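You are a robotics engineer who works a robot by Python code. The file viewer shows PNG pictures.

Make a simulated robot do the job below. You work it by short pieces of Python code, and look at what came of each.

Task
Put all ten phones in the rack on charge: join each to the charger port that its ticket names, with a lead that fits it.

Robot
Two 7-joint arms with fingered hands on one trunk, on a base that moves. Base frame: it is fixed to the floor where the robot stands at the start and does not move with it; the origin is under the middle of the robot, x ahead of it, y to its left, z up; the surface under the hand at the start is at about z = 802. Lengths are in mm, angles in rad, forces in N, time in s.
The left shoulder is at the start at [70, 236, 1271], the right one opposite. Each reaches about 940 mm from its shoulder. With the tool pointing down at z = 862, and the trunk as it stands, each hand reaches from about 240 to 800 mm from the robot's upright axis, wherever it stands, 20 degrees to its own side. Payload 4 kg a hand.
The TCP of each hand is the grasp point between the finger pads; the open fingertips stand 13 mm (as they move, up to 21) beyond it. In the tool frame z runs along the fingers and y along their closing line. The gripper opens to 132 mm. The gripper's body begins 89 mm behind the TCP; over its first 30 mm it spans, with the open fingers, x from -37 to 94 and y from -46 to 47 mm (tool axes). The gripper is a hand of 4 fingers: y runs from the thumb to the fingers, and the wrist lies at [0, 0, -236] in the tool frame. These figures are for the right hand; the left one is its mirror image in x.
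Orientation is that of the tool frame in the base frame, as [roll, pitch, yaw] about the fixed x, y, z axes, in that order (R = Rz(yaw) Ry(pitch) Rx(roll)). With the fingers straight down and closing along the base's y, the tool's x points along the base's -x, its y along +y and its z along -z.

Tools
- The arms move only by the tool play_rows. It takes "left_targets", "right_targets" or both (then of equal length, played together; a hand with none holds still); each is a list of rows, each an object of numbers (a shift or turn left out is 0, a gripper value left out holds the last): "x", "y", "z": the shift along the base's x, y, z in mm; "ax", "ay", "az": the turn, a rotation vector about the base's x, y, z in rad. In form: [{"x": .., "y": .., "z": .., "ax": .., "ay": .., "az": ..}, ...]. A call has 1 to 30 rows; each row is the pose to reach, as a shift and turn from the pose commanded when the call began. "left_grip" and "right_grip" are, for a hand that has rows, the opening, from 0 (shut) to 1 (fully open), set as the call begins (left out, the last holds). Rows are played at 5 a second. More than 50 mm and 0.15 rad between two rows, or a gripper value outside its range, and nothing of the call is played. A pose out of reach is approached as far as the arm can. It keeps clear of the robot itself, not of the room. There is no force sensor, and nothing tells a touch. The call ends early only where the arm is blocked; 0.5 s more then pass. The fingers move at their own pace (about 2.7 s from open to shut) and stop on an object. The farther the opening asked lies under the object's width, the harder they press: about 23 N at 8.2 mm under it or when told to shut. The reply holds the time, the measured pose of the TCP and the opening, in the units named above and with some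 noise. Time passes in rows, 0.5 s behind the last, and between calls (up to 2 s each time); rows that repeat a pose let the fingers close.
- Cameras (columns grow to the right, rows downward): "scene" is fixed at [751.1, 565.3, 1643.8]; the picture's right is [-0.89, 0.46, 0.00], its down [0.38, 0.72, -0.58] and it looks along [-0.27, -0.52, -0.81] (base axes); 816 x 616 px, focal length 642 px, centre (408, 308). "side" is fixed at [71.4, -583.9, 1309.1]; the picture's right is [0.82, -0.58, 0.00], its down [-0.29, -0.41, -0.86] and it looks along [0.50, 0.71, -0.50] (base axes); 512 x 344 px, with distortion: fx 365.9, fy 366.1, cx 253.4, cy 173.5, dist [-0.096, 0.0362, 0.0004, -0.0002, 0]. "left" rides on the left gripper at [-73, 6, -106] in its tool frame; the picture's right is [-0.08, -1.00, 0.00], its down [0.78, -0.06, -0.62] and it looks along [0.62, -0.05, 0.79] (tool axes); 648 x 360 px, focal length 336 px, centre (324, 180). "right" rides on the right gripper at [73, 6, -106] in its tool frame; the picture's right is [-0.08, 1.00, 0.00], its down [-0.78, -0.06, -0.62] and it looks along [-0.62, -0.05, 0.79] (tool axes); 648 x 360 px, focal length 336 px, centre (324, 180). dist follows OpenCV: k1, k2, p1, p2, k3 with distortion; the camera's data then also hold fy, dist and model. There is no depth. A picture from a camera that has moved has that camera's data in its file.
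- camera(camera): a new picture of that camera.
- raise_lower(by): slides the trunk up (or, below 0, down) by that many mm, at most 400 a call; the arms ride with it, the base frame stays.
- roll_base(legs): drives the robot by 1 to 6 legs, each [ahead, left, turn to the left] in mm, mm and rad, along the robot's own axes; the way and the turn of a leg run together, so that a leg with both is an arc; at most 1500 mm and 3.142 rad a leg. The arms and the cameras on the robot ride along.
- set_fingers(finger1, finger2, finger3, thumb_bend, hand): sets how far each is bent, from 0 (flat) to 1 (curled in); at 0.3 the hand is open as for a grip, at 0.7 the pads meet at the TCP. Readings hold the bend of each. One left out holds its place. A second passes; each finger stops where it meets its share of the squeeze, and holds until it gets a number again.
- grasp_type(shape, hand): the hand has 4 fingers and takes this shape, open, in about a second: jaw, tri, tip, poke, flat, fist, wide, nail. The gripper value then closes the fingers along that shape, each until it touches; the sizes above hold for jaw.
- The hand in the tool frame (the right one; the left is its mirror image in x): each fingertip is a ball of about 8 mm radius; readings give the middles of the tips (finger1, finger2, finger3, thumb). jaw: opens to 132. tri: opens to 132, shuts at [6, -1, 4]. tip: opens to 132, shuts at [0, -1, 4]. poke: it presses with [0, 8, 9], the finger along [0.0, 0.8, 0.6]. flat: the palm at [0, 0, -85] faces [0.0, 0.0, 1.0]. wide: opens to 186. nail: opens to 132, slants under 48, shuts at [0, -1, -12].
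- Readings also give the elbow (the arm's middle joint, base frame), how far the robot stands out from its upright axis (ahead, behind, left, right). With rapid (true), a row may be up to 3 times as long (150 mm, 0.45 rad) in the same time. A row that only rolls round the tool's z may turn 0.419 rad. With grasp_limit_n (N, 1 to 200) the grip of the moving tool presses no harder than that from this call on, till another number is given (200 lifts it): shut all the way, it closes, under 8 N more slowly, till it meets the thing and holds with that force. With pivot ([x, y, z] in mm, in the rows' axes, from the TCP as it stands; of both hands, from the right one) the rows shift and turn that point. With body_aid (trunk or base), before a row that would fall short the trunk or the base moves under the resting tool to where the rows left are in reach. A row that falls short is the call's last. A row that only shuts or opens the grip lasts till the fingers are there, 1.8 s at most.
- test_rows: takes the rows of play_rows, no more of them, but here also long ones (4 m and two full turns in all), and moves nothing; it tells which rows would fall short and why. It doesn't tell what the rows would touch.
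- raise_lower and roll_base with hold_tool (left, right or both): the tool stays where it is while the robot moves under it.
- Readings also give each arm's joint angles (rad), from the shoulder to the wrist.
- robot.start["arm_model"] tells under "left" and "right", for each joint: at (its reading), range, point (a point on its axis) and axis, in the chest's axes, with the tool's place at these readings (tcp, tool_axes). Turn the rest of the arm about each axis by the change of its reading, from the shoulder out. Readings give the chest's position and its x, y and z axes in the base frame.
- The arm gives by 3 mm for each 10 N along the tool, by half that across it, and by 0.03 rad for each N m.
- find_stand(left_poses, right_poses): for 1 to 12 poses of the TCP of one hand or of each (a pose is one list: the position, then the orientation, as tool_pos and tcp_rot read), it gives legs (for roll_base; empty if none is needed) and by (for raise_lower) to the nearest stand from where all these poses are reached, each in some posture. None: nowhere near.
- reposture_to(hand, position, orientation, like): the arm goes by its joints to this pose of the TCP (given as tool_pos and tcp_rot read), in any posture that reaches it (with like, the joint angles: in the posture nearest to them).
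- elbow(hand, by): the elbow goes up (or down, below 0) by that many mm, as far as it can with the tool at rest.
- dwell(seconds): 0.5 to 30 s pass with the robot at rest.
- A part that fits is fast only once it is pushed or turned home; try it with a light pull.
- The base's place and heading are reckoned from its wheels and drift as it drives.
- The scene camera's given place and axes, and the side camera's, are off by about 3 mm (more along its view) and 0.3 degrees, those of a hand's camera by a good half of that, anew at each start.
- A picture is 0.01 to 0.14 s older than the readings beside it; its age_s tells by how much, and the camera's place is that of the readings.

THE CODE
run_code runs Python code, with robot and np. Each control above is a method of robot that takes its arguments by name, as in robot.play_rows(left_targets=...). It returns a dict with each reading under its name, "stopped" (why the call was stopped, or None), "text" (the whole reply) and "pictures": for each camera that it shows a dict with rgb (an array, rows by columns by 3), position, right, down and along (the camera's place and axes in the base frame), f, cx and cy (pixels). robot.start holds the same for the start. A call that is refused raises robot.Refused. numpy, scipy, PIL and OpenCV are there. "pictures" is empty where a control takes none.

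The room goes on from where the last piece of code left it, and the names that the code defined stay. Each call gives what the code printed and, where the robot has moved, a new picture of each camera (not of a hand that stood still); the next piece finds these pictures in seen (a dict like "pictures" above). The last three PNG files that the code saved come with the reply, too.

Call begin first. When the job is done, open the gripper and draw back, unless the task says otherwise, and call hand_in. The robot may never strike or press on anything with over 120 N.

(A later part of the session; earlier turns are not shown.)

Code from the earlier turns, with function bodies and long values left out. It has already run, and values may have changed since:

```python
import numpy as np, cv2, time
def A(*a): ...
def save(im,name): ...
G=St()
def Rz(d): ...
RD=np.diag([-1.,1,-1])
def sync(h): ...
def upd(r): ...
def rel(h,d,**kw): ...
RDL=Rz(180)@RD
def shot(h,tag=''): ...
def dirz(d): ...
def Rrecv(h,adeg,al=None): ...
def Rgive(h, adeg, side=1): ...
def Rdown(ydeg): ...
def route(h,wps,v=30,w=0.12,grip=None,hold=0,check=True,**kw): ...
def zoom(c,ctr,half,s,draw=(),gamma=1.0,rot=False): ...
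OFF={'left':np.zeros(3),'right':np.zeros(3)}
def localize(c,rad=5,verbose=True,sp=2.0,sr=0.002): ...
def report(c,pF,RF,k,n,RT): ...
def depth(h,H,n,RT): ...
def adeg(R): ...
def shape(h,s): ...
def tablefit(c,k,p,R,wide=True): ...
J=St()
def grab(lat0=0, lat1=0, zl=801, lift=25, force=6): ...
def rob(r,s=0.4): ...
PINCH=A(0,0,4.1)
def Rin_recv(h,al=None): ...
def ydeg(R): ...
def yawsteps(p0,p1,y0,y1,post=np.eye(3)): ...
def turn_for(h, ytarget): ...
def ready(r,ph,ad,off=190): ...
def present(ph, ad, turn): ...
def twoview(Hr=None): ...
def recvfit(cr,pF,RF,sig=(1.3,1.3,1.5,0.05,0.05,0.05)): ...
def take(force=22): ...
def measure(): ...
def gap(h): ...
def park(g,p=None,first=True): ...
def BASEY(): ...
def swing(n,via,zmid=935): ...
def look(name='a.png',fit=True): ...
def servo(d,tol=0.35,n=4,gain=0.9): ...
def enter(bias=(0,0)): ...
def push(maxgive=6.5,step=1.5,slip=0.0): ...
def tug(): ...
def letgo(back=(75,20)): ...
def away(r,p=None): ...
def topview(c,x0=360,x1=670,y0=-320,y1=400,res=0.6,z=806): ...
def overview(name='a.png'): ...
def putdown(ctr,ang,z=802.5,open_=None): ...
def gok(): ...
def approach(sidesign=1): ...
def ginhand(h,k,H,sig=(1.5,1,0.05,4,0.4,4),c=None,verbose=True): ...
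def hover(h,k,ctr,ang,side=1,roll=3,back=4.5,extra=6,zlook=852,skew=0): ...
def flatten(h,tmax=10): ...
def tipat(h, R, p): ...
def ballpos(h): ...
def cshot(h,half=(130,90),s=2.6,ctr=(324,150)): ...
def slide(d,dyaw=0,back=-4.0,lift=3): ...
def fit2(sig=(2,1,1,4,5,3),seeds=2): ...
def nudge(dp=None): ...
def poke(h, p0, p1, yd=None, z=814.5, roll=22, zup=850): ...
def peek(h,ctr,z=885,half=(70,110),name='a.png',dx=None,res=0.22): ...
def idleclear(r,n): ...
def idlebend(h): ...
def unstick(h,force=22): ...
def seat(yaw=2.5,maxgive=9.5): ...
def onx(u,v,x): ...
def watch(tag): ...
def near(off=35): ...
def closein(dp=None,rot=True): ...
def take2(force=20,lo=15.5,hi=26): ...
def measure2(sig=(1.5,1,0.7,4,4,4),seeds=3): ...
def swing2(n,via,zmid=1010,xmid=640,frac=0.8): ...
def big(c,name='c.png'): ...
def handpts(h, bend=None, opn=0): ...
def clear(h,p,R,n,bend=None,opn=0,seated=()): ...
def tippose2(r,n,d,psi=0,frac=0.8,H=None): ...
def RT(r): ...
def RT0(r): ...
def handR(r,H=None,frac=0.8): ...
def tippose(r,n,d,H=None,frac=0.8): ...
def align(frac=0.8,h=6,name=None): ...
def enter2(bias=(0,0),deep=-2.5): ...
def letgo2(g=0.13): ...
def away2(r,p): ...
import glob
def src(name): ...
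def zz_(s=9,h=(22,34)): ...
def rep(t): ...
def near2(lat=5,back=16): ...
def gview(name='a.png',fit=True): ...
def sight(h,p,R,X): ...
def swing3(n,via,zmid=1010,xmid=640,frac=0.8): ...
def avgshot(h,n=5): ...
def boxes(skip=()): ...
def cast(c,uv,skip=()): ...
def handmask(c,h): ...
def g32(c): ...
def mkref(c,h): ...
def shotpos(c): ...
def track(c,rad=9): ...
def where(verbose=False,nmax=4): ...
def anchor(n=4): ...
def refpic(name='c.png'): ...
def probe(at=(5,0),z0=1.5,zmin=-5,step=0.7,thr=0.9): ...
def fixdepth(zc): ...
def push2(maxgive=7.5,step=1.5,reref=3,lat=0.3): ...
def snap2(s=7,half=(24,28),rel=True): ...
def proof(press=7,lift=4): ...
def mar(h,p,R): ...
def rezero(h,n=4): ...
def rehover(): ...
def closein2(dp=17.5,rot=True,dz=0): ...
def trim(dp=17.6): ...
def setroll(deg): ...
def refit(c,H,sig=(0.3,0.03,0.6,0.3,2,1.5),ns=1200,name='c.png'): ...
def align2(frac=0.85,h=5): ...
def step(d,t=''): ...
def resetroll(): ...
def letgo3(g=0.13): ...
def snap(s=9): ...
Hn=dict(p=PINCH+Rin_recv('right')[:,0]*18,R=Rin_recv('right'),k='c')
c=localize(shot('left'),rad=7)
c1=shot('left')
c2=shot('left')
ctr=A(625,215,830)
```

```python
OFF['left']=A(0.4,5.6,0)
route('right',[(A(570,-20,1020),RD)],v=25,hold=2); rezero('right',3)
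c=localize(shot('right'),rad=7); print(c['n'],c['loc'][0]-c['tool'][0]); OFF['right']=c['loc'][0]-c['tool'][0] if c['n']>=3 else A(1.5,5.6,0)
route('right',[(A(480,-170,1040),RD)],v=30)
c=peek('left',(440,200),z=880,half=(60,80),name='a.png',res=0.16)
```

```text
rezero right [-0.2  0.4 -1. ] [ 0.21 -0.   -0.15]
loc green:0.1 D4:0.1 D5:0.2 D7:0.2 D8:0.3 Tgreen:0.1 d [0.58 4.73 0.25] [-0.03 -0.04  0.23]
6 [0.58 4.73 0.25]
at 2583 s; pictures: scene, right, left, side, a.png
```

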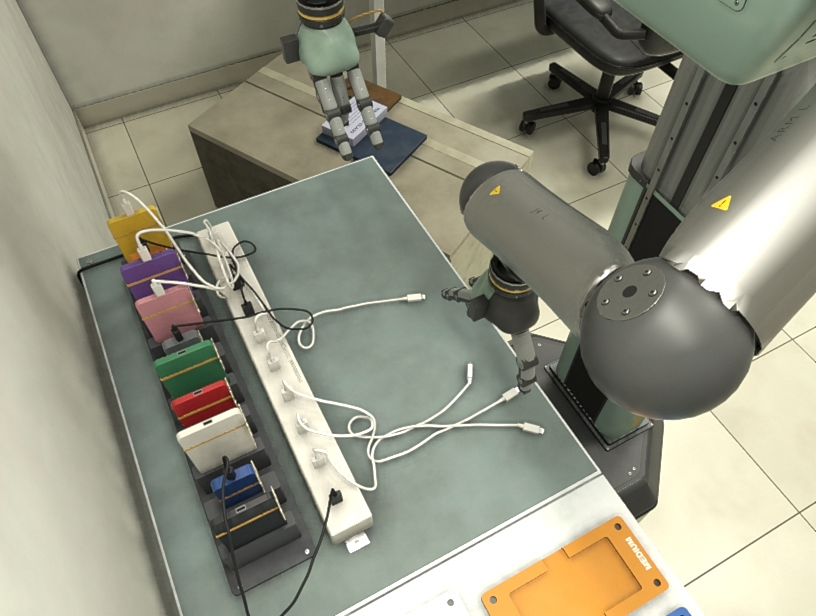

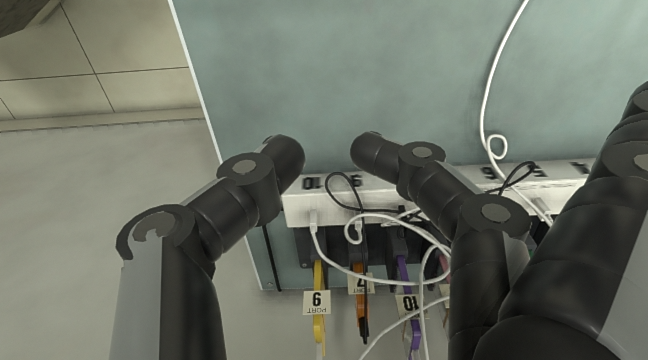

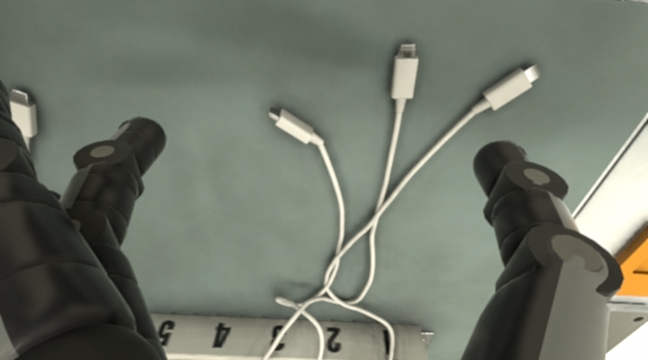

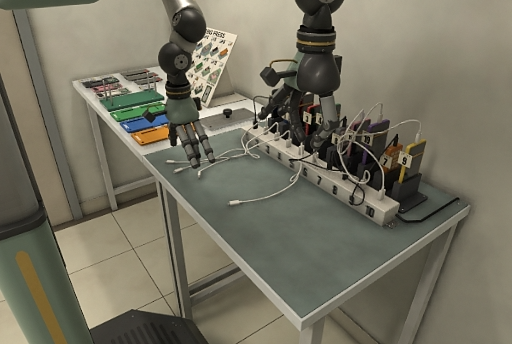

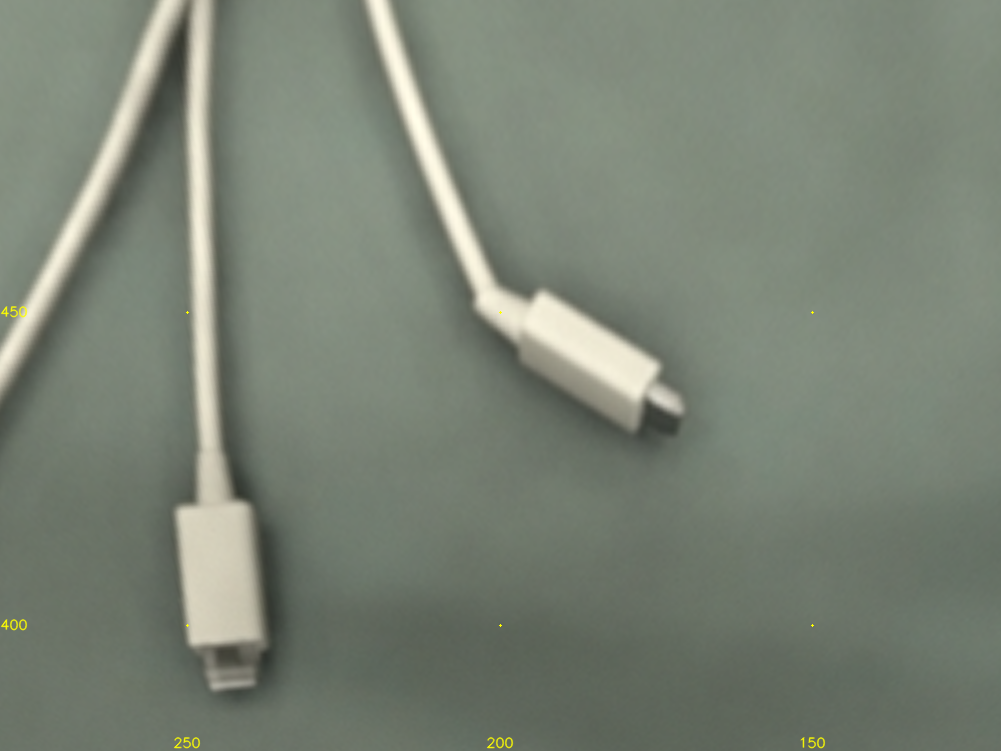

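```python
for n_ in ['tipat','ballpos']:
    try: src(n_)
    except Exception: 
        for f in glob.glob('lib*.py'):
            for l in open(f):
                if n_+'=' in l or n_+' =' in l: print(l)
u=dirz(328)[:2]; ctr=A(441.5,186)
poke('left',ctr-24*u,ctr-0*u,yd=-32,z=821)
c=peek('left',(445,185),z=885,half=(60,80),name='a.png',res=0.16)
```

```text
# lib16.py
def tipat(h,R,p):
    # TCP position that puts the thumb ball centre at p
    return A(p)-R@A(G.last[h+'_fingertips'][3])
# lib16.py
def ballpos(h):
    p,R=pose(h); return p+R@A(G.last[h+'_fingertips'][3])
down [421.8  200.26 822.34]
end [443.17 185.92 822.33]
at 2596 s; pictures: scene, left, side, a.png
```

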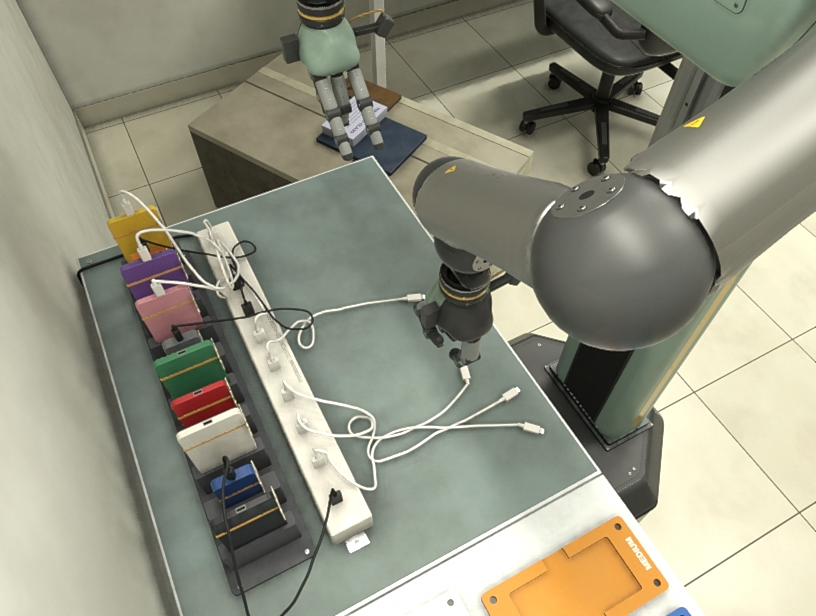

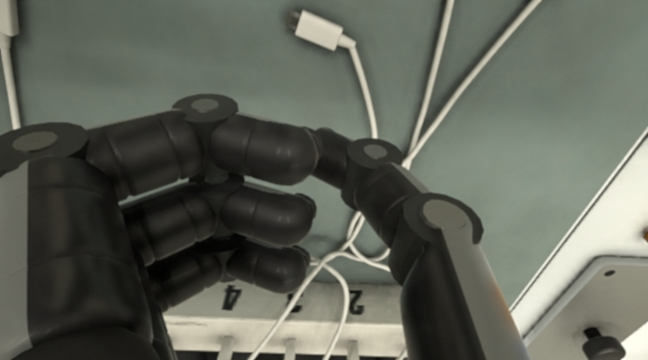

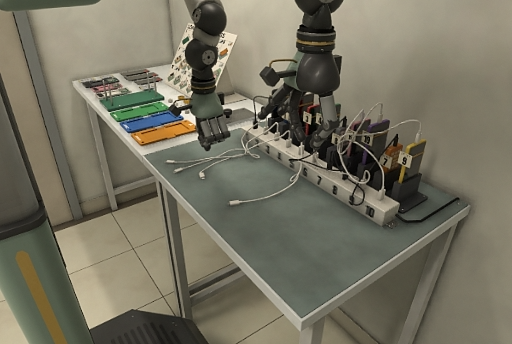

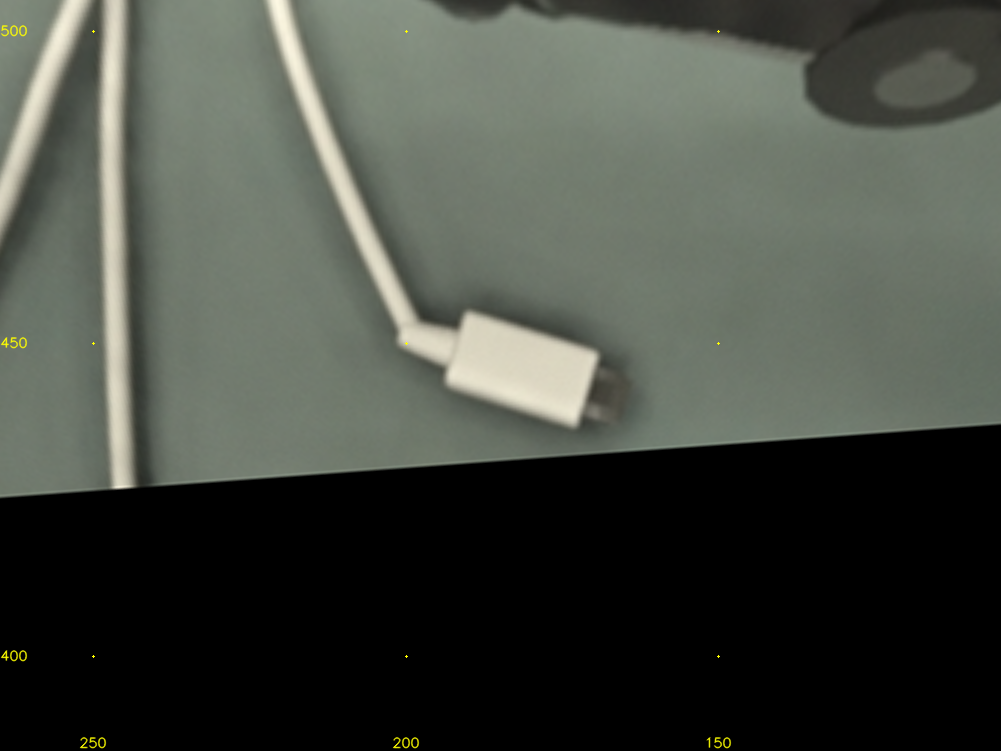

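```python
try: hover('left','c',(446,181.5),252,side=1,roll=3,back=5.2,extra=6)
except RuntimeError as e: print(e)
print(J.err,G.last['left_joint angles'])
if J.s>4: rehover(); grab(); print(gok())
```

```text
look [443.55 172.13 804.05] 252.42222007080989 6.09
hover [444.3  173.07 804.03] 252.66100190805497 5.36 [-1.13  0.39  0.01 -0.46 -0.14  0.24]
[ 2.78  1.72 -0.3 ] [1.079, 0.246, -2.072, 1.693, -0.972, -0.592, 2.653]
hover [443.58 173.09 804.05] 252.40795304026972 5.39 [ 0.19 -0.64  0.01 -0.2  -0.23 -0.25]
err [0.85 1.57 0.8 ]
landed z 800.7
closed 8.4 z 801.5
in giver [-5.22 -2.05 -1.54] rot [ 0.51  0.26 -0.39] 3.39 w 6.1
True
at 2611 s; pictures: scene, left, side, a.png, b.png
```

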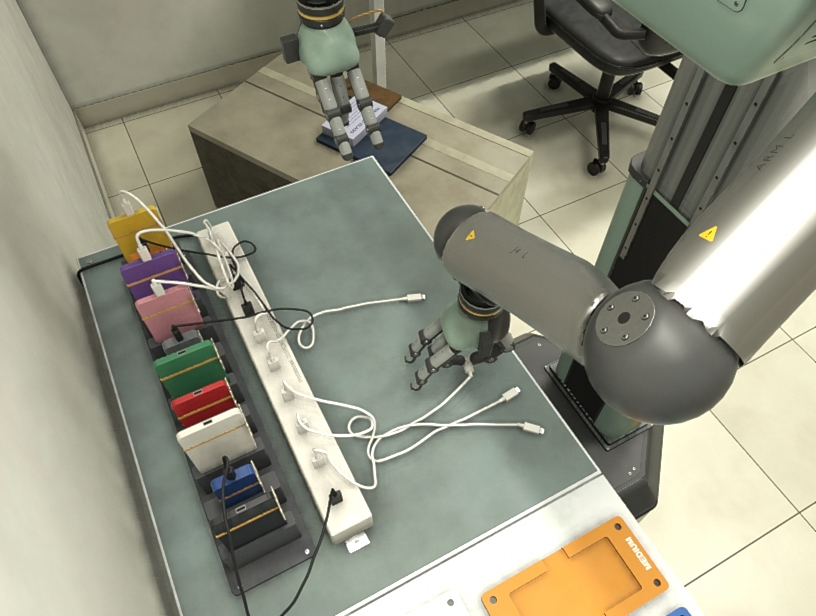

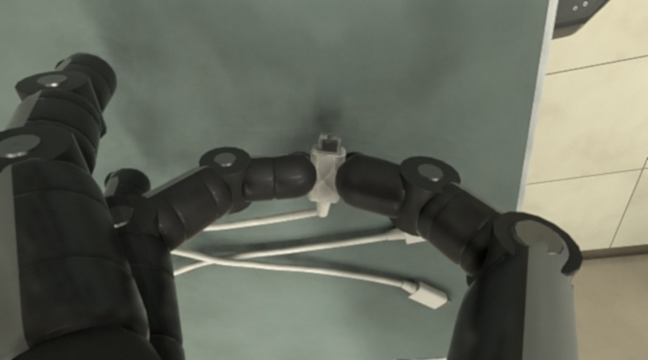

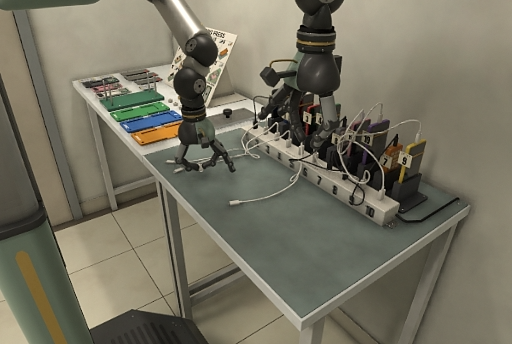

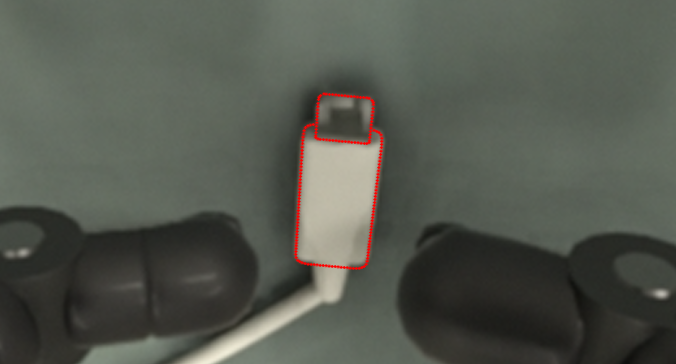

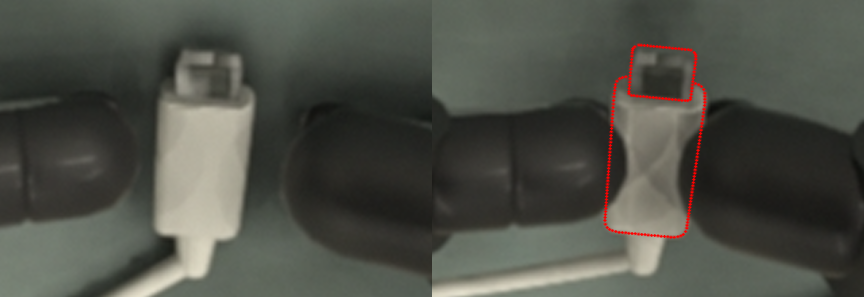

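```python
p0,R0=G.cmd['left']
route('left',[(p0+A(8,5,25),R0),(p0+A(15,15,45),Rz(-70)@R0)],v=10,w=0.08)
ph=(478,235,940)
present(ph,55,-1)
ready('right',ph,55)
gview('b.png'); print(G.last['left_width'])
```

```text
in giver [-5.46 -2.03 -1.54] rot [ 3.19 -0.05 -0.3 ] 3.58 w 5.9
5.9
at 2631 s; pictures: scene, right, left, side, b.png
```

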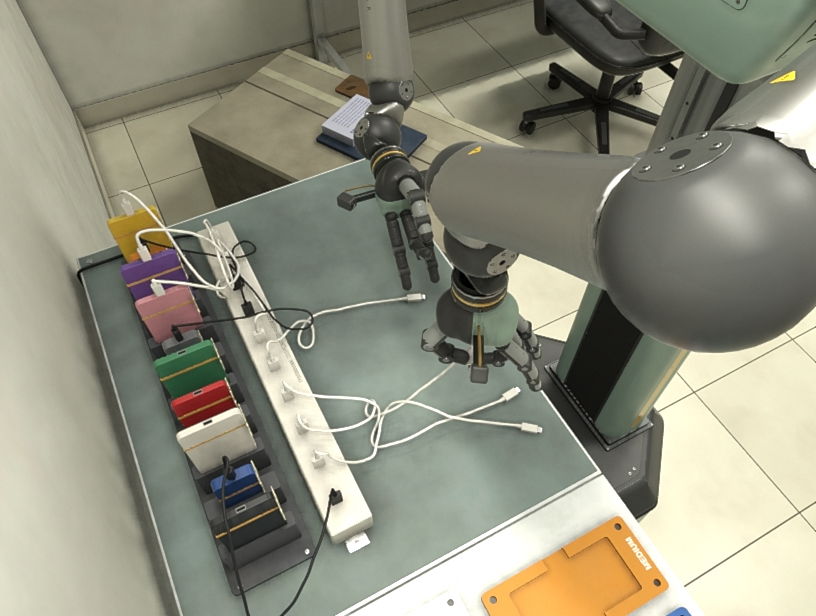

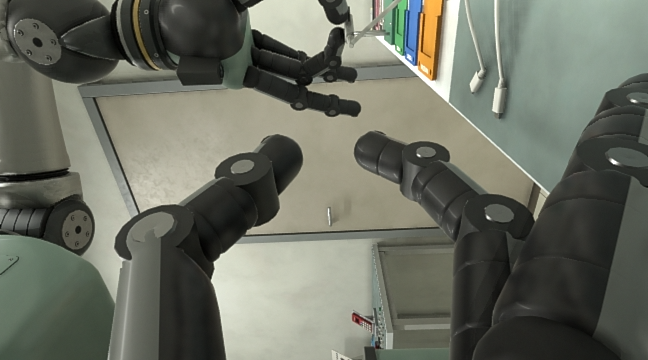

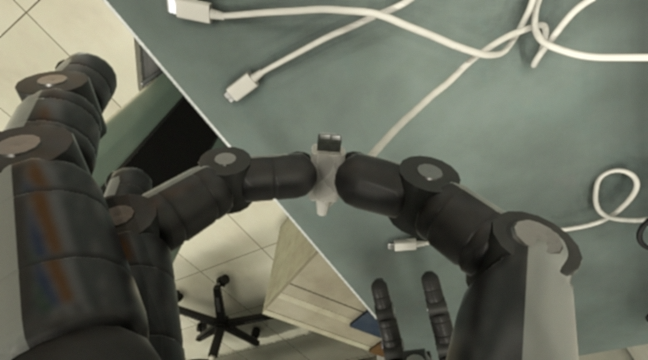

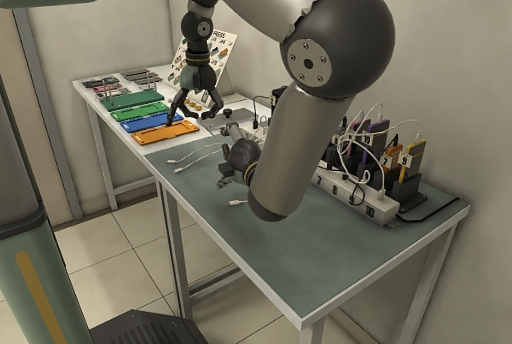

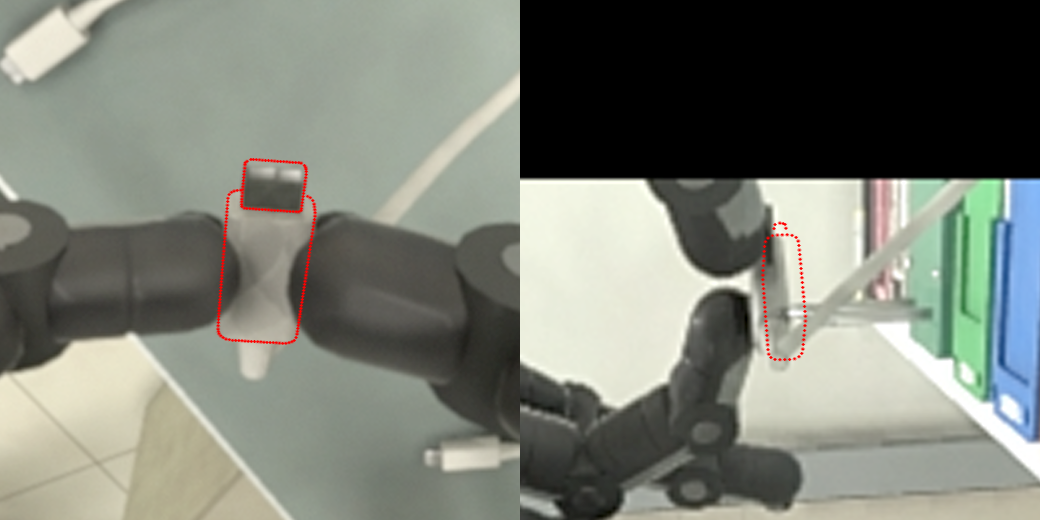

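```python
from PIL import Image
def sneak(lat=6):
    resetroll(); near2(lat=lat); fit2(sig=(1.5,1,1.5,3,4,3)); save(np.array(Image.open('a.png')),'b.png')
    if np.abs(J.pin-A(-32.5,3.2,0)).max()<3.3:
        closein2(18.5,rot=False); fit2(sig=(1.5,1,1,2,4,3))
sneak()
```

```text
fit2 [ 0.23 -0.17  0.49  4.86 -0.51  0.1  -0.09 -0.33  0.76] 3.73 giver [-5.68 -2.16 -2.07] pinch in plug [-33.27   1.69  -1.08] rot [ 4.9  -0.15  0.03]
closein [14.77 -1.69  1.08]
fit2 [ 0.79  0.21  1.21 -1.17 -1.03  0.13 -0.35  0.33  1.43] 3.54 giver [-6.47 -1.99 -3.39] pinch in plug [-18.58   1.52  -0.07] rot [ 3.64 -1.23  0.11]
at 2637 s; pictures: scene, right, side, b.png, a.png
```

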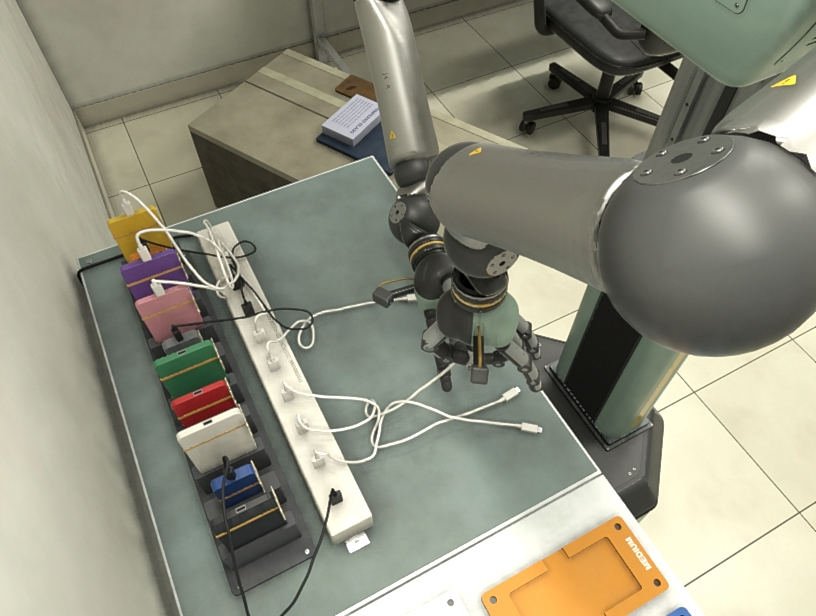

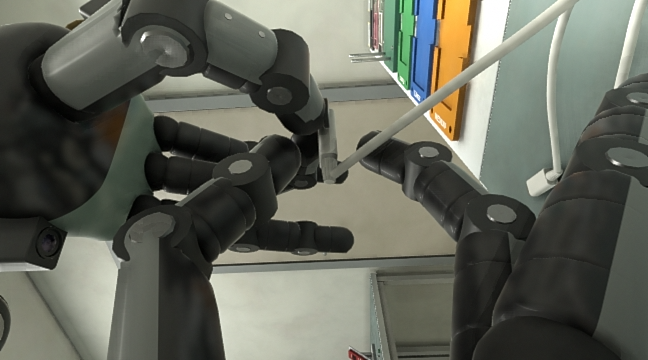

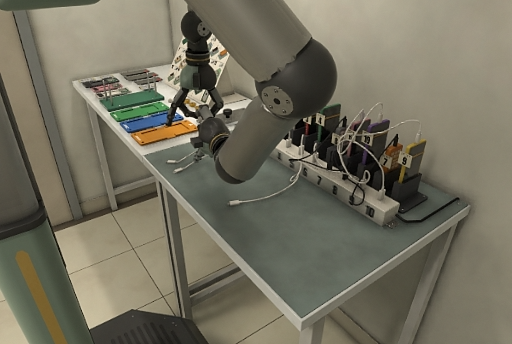

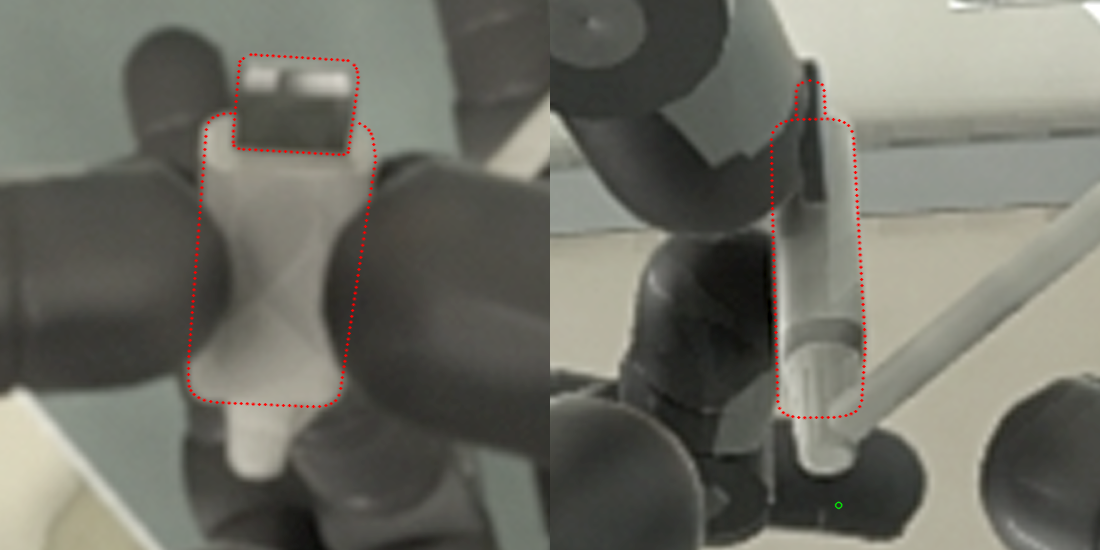

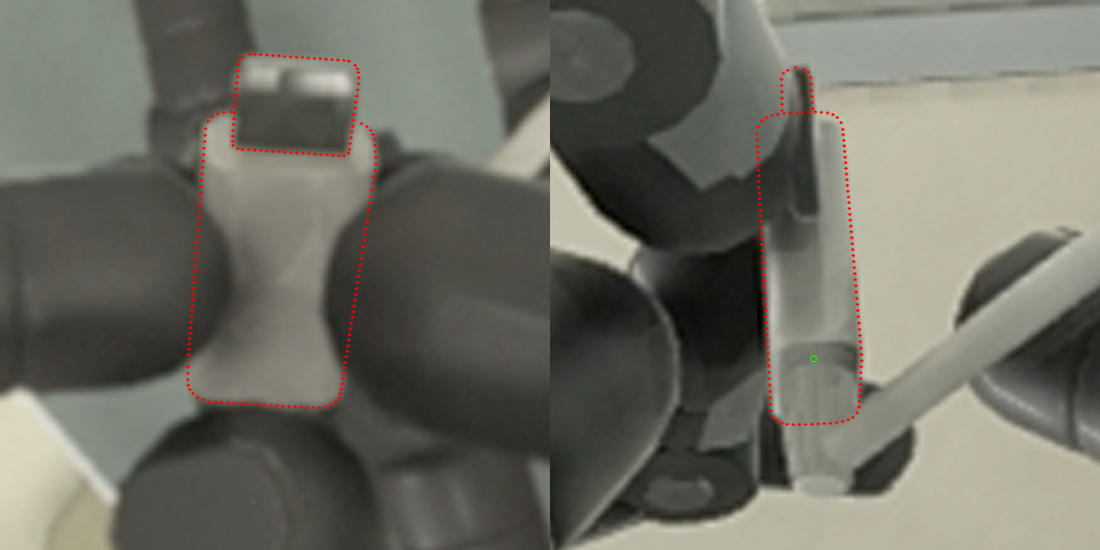

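```python
J.pin[1]=1.0; trim(18.1); take2()
```

```text
trim [ 0.48 -1.    0.03]
receiver gap 19.7 [[22.8, 80.9, 1.5], [0.1, 9.8, 4.9], [-23.0, 78.9, 2.3], [-0.3, -9.9, 3.9]]
receiver gap 18.8 [[23.7, 78.7, 4.3], [0.1, 9.8, 4.9], [-22.1, 77.7, 2.5], [0.3, -9.0, 4.6]]
in receiver [18.57  0.55 -0.83] rot [ 4.17 -1.03  1.2 ] rel [0.74 0.73 0.63] 3.61
at 2647 s; pictures: scene, right, left, side, c.png, b.png
```

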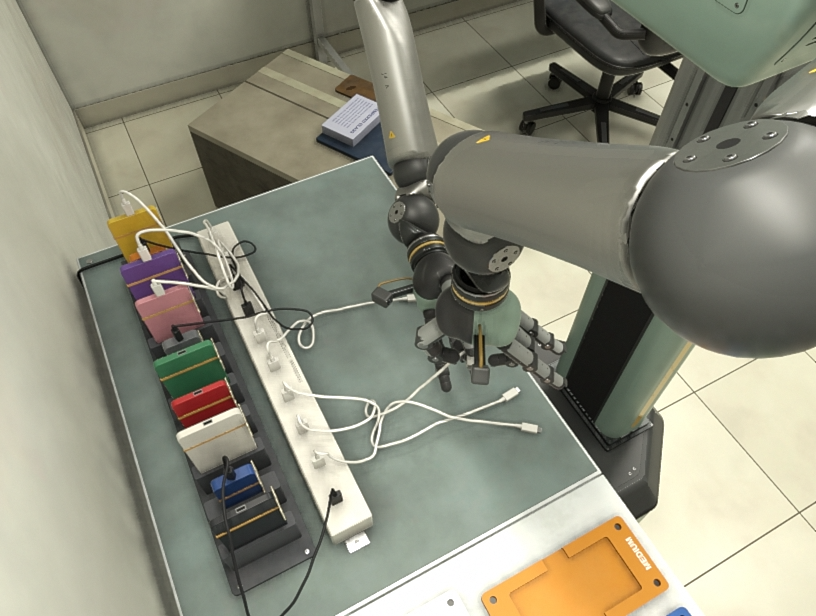

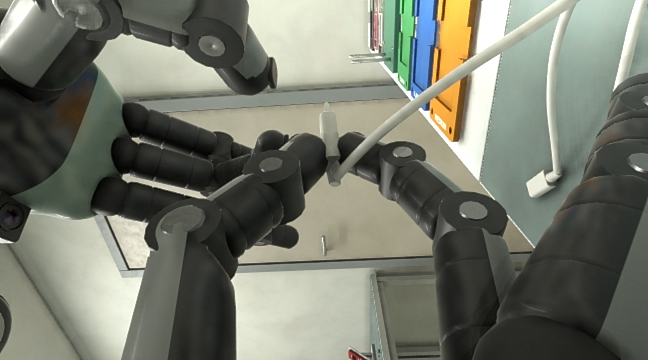

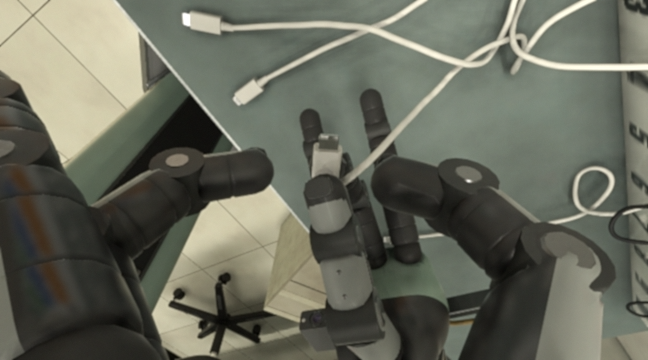

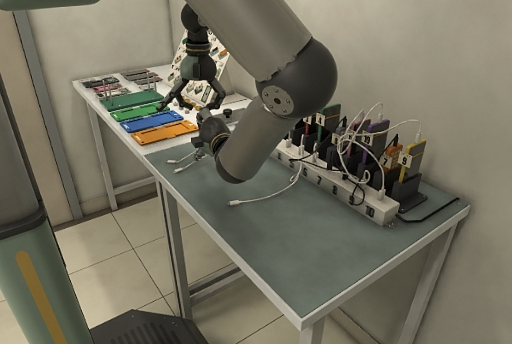

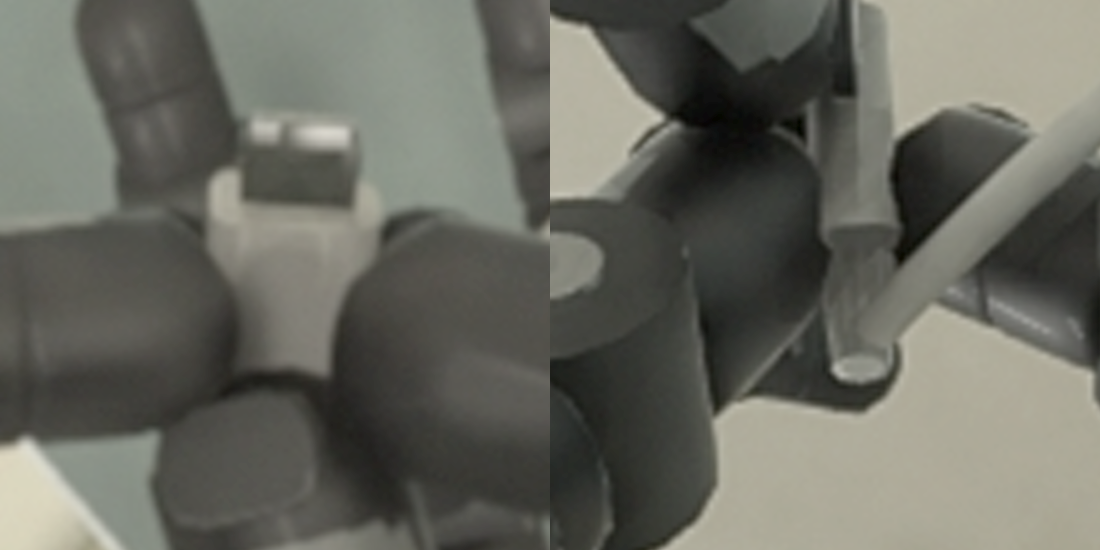

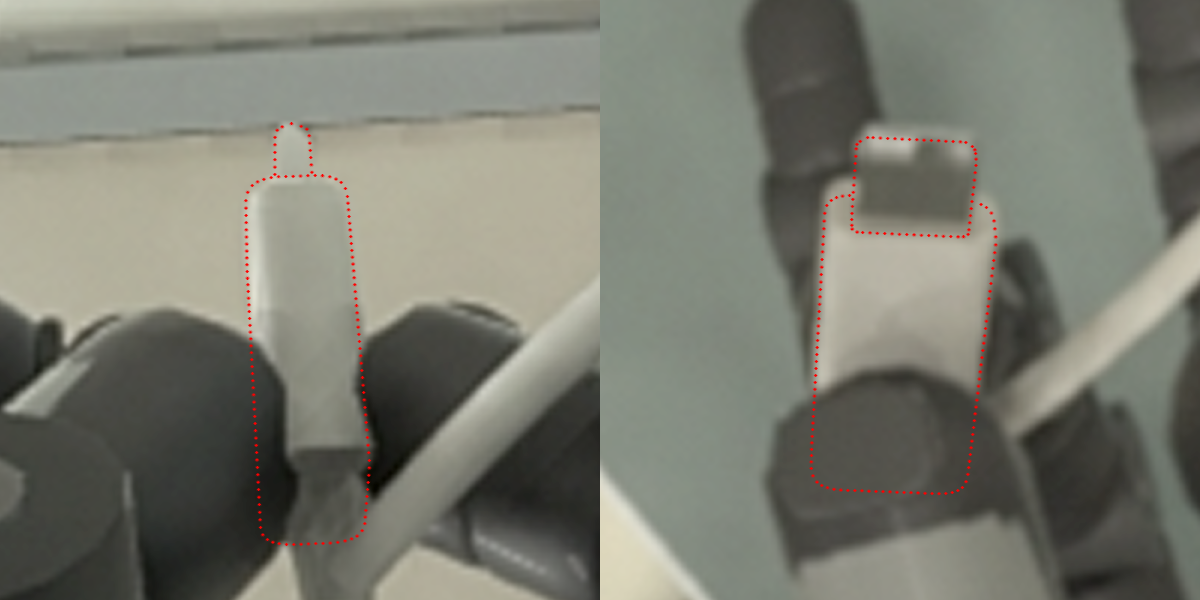

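```python
setroll(2.0)
park('left',(450,520,1040))
J.psi=0; J.ref=None; r='right'; n='red'; J.n=n
p,R=tippose(r,n,(0,0,-7.5)); print(clear(r,p+OFF[r],R,n,None,0),clear(r,p+OFF[r],R,n,0.02,5),G.last['right_bend'],mar(r,p,R))
swing3(n,[(-6,0,65),(-2,0,25)])
look(); big(J.c)
```

```text
[(9.0, 'red', 'f2'), (21.5, 'white', 'f2'), (22.6, 'plug_blue', 'f1')] [(10.9, 'red', 'f2'), (18.0, 'white', 'f2'), (21.3, 'green', 'thumb')] [0.0, 0.69, 0.03, 0.7] (0.33, [0.52, -0.07, -0.5, 1.24, -0.04, -1.36, -1.05])
loc green:0.1 red:0.1 white:0.1 d [ 0.46  6.37 -0.4 ] [-0.1  -0.    0.12]
fit [ 0.    0.   -0.36 -1.17 -1.4   2.08] 3.24
tip-socket [-0.46  0.38 25.92] tilt [-1.88 -2.22  1.18]
at 2669 s; pictures: scene, right, left, side, a.png, c.png
```

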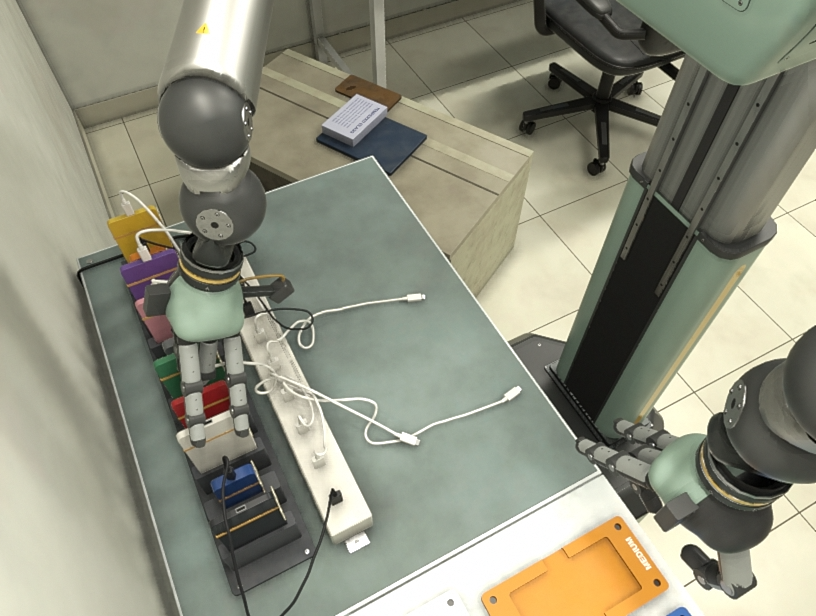

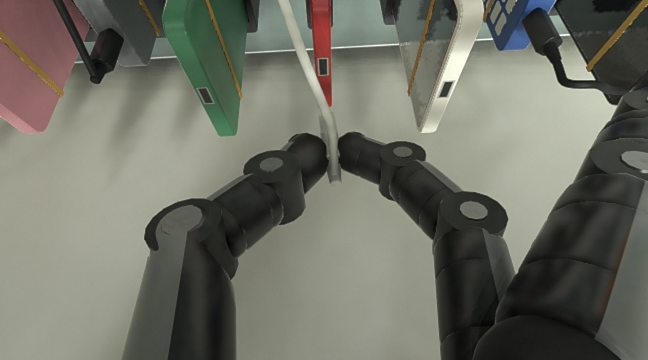

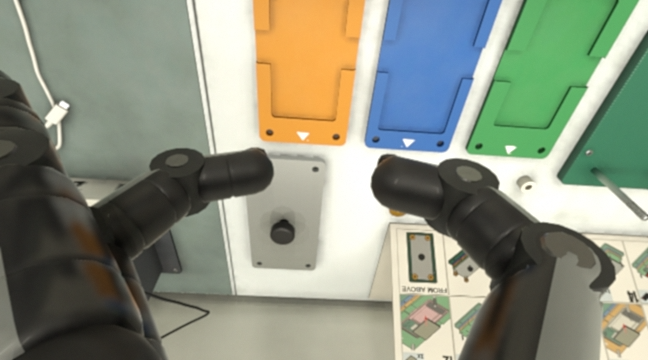

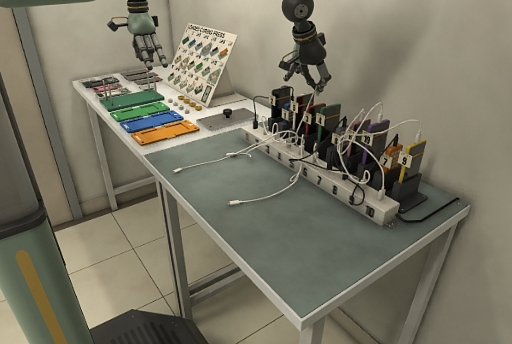

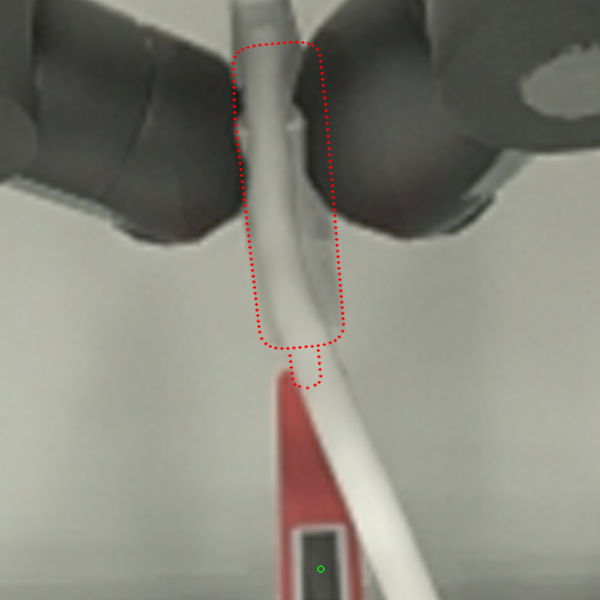

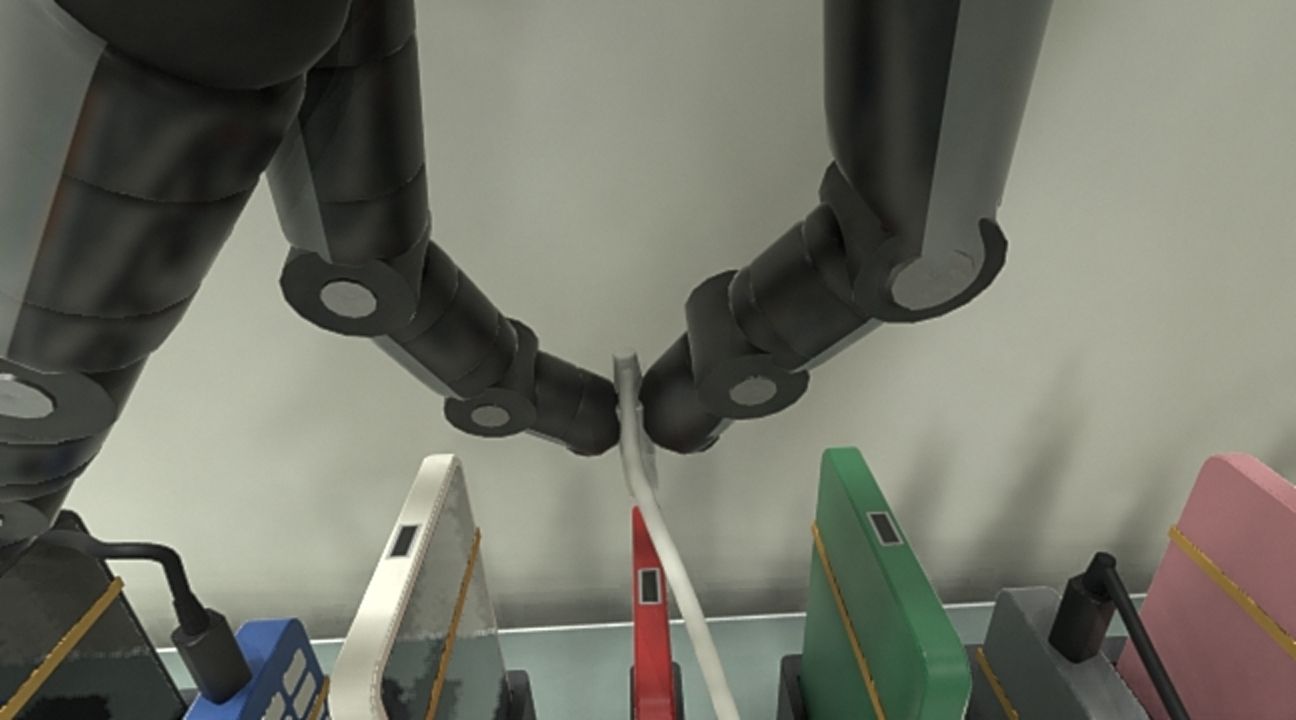

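```python
where(); servo(A(0,0,12),n=1,tol=0.6); align2(h=5)
c1=dict(J.c); c1['tool']=J.c['loc']; H1=refit(c1,J.H,sig=(0.3,0.03,0.4,0.3,1,1),ns=0); big(J.c,'a.png')
```

```text
at [ 0.12 -0.31 12.95] lag [1.39 5.13 0.71] n 3
aligned [ 0.26 -0.56  4.76] [-0.47 -0.14 -0.04] 2
refit [-0.11  0.   -0.14  0.01  0.2   0.19] 3.29
at 2672 s; pictures: scene, right, side, c.png, a.png
```

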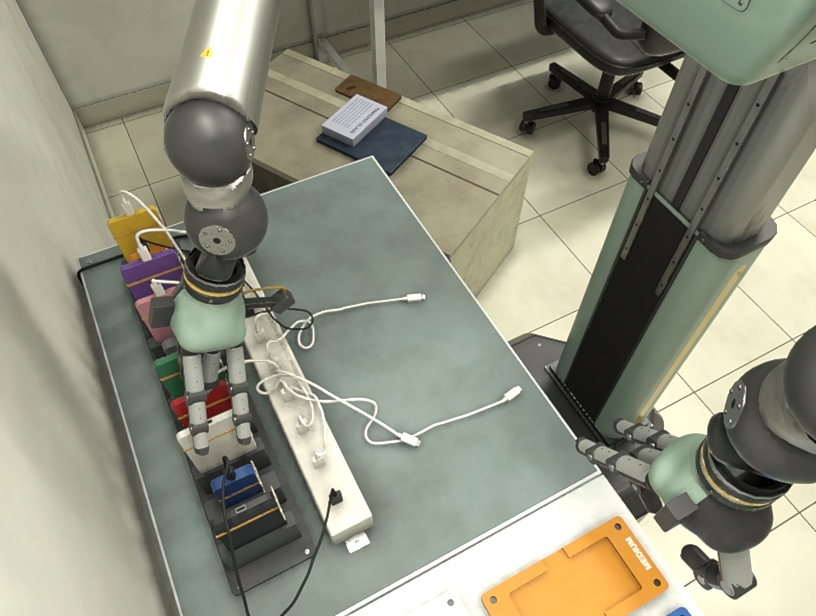

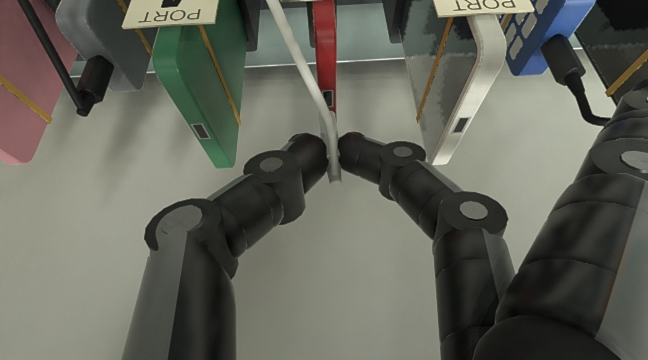

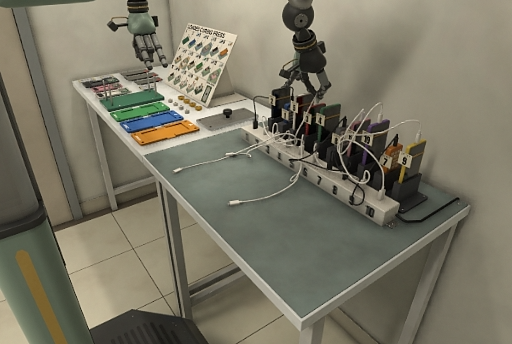

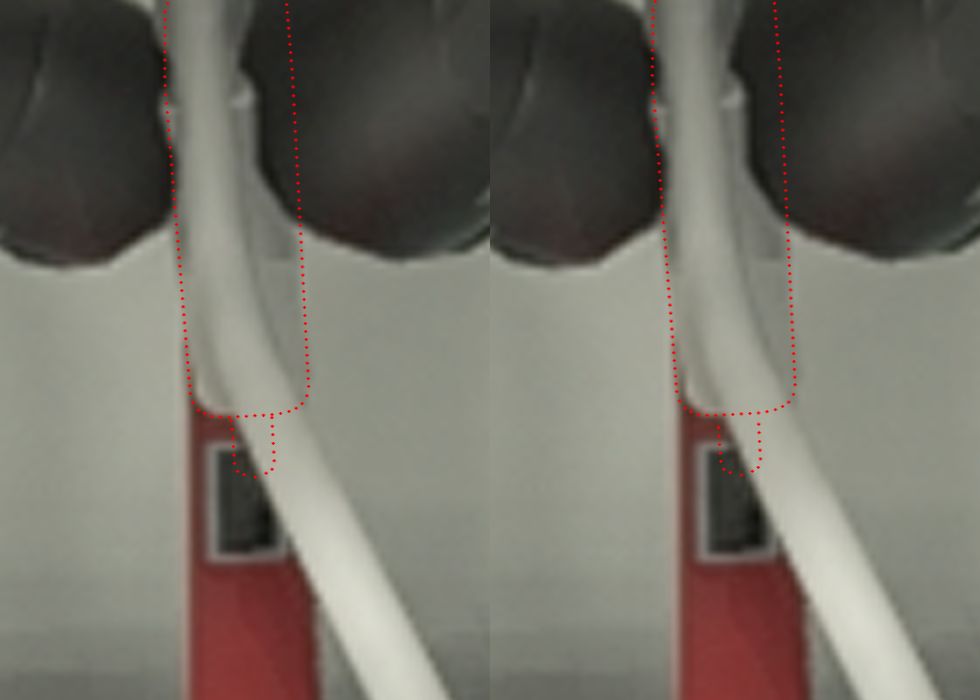

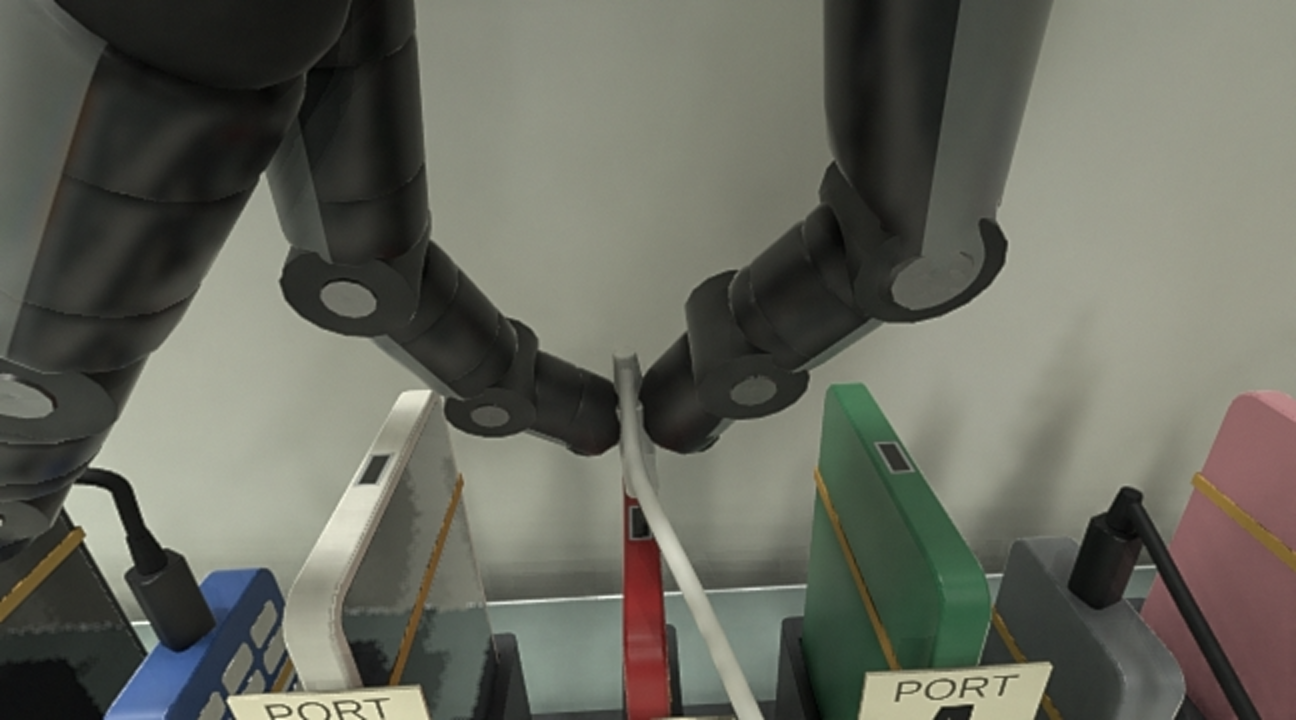

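```python
J.H=H1; J.ref=None; where(); zc=probe(at=(12,0),z0=2); print(zc)
```

```text
at [10.94  0.08  4.77] lag [0.87 5.11 0.28] n 2
at [12.36 -0.14  1.86] lag [ 1.33  4.97 -0.13] n 2
[12.05  0.03  1.31] give [-0.43  0.32  0.04] 2
[12.46 -0.77  0.35] give [-0.02 -0.49 -0.23] 2
[12.49 -0.8   0.41] give [ 0.01 -0.52  0.53] 2
[12.47 -0.05  0.01] give [-0.01  0.24  0.83] 2
[11.91 -0.16 -0.03] give [-0.57  0.13  1.5 ] 2
-0.027660796974259938
at 2682 s; pictures: scene, right, side, b.png
```

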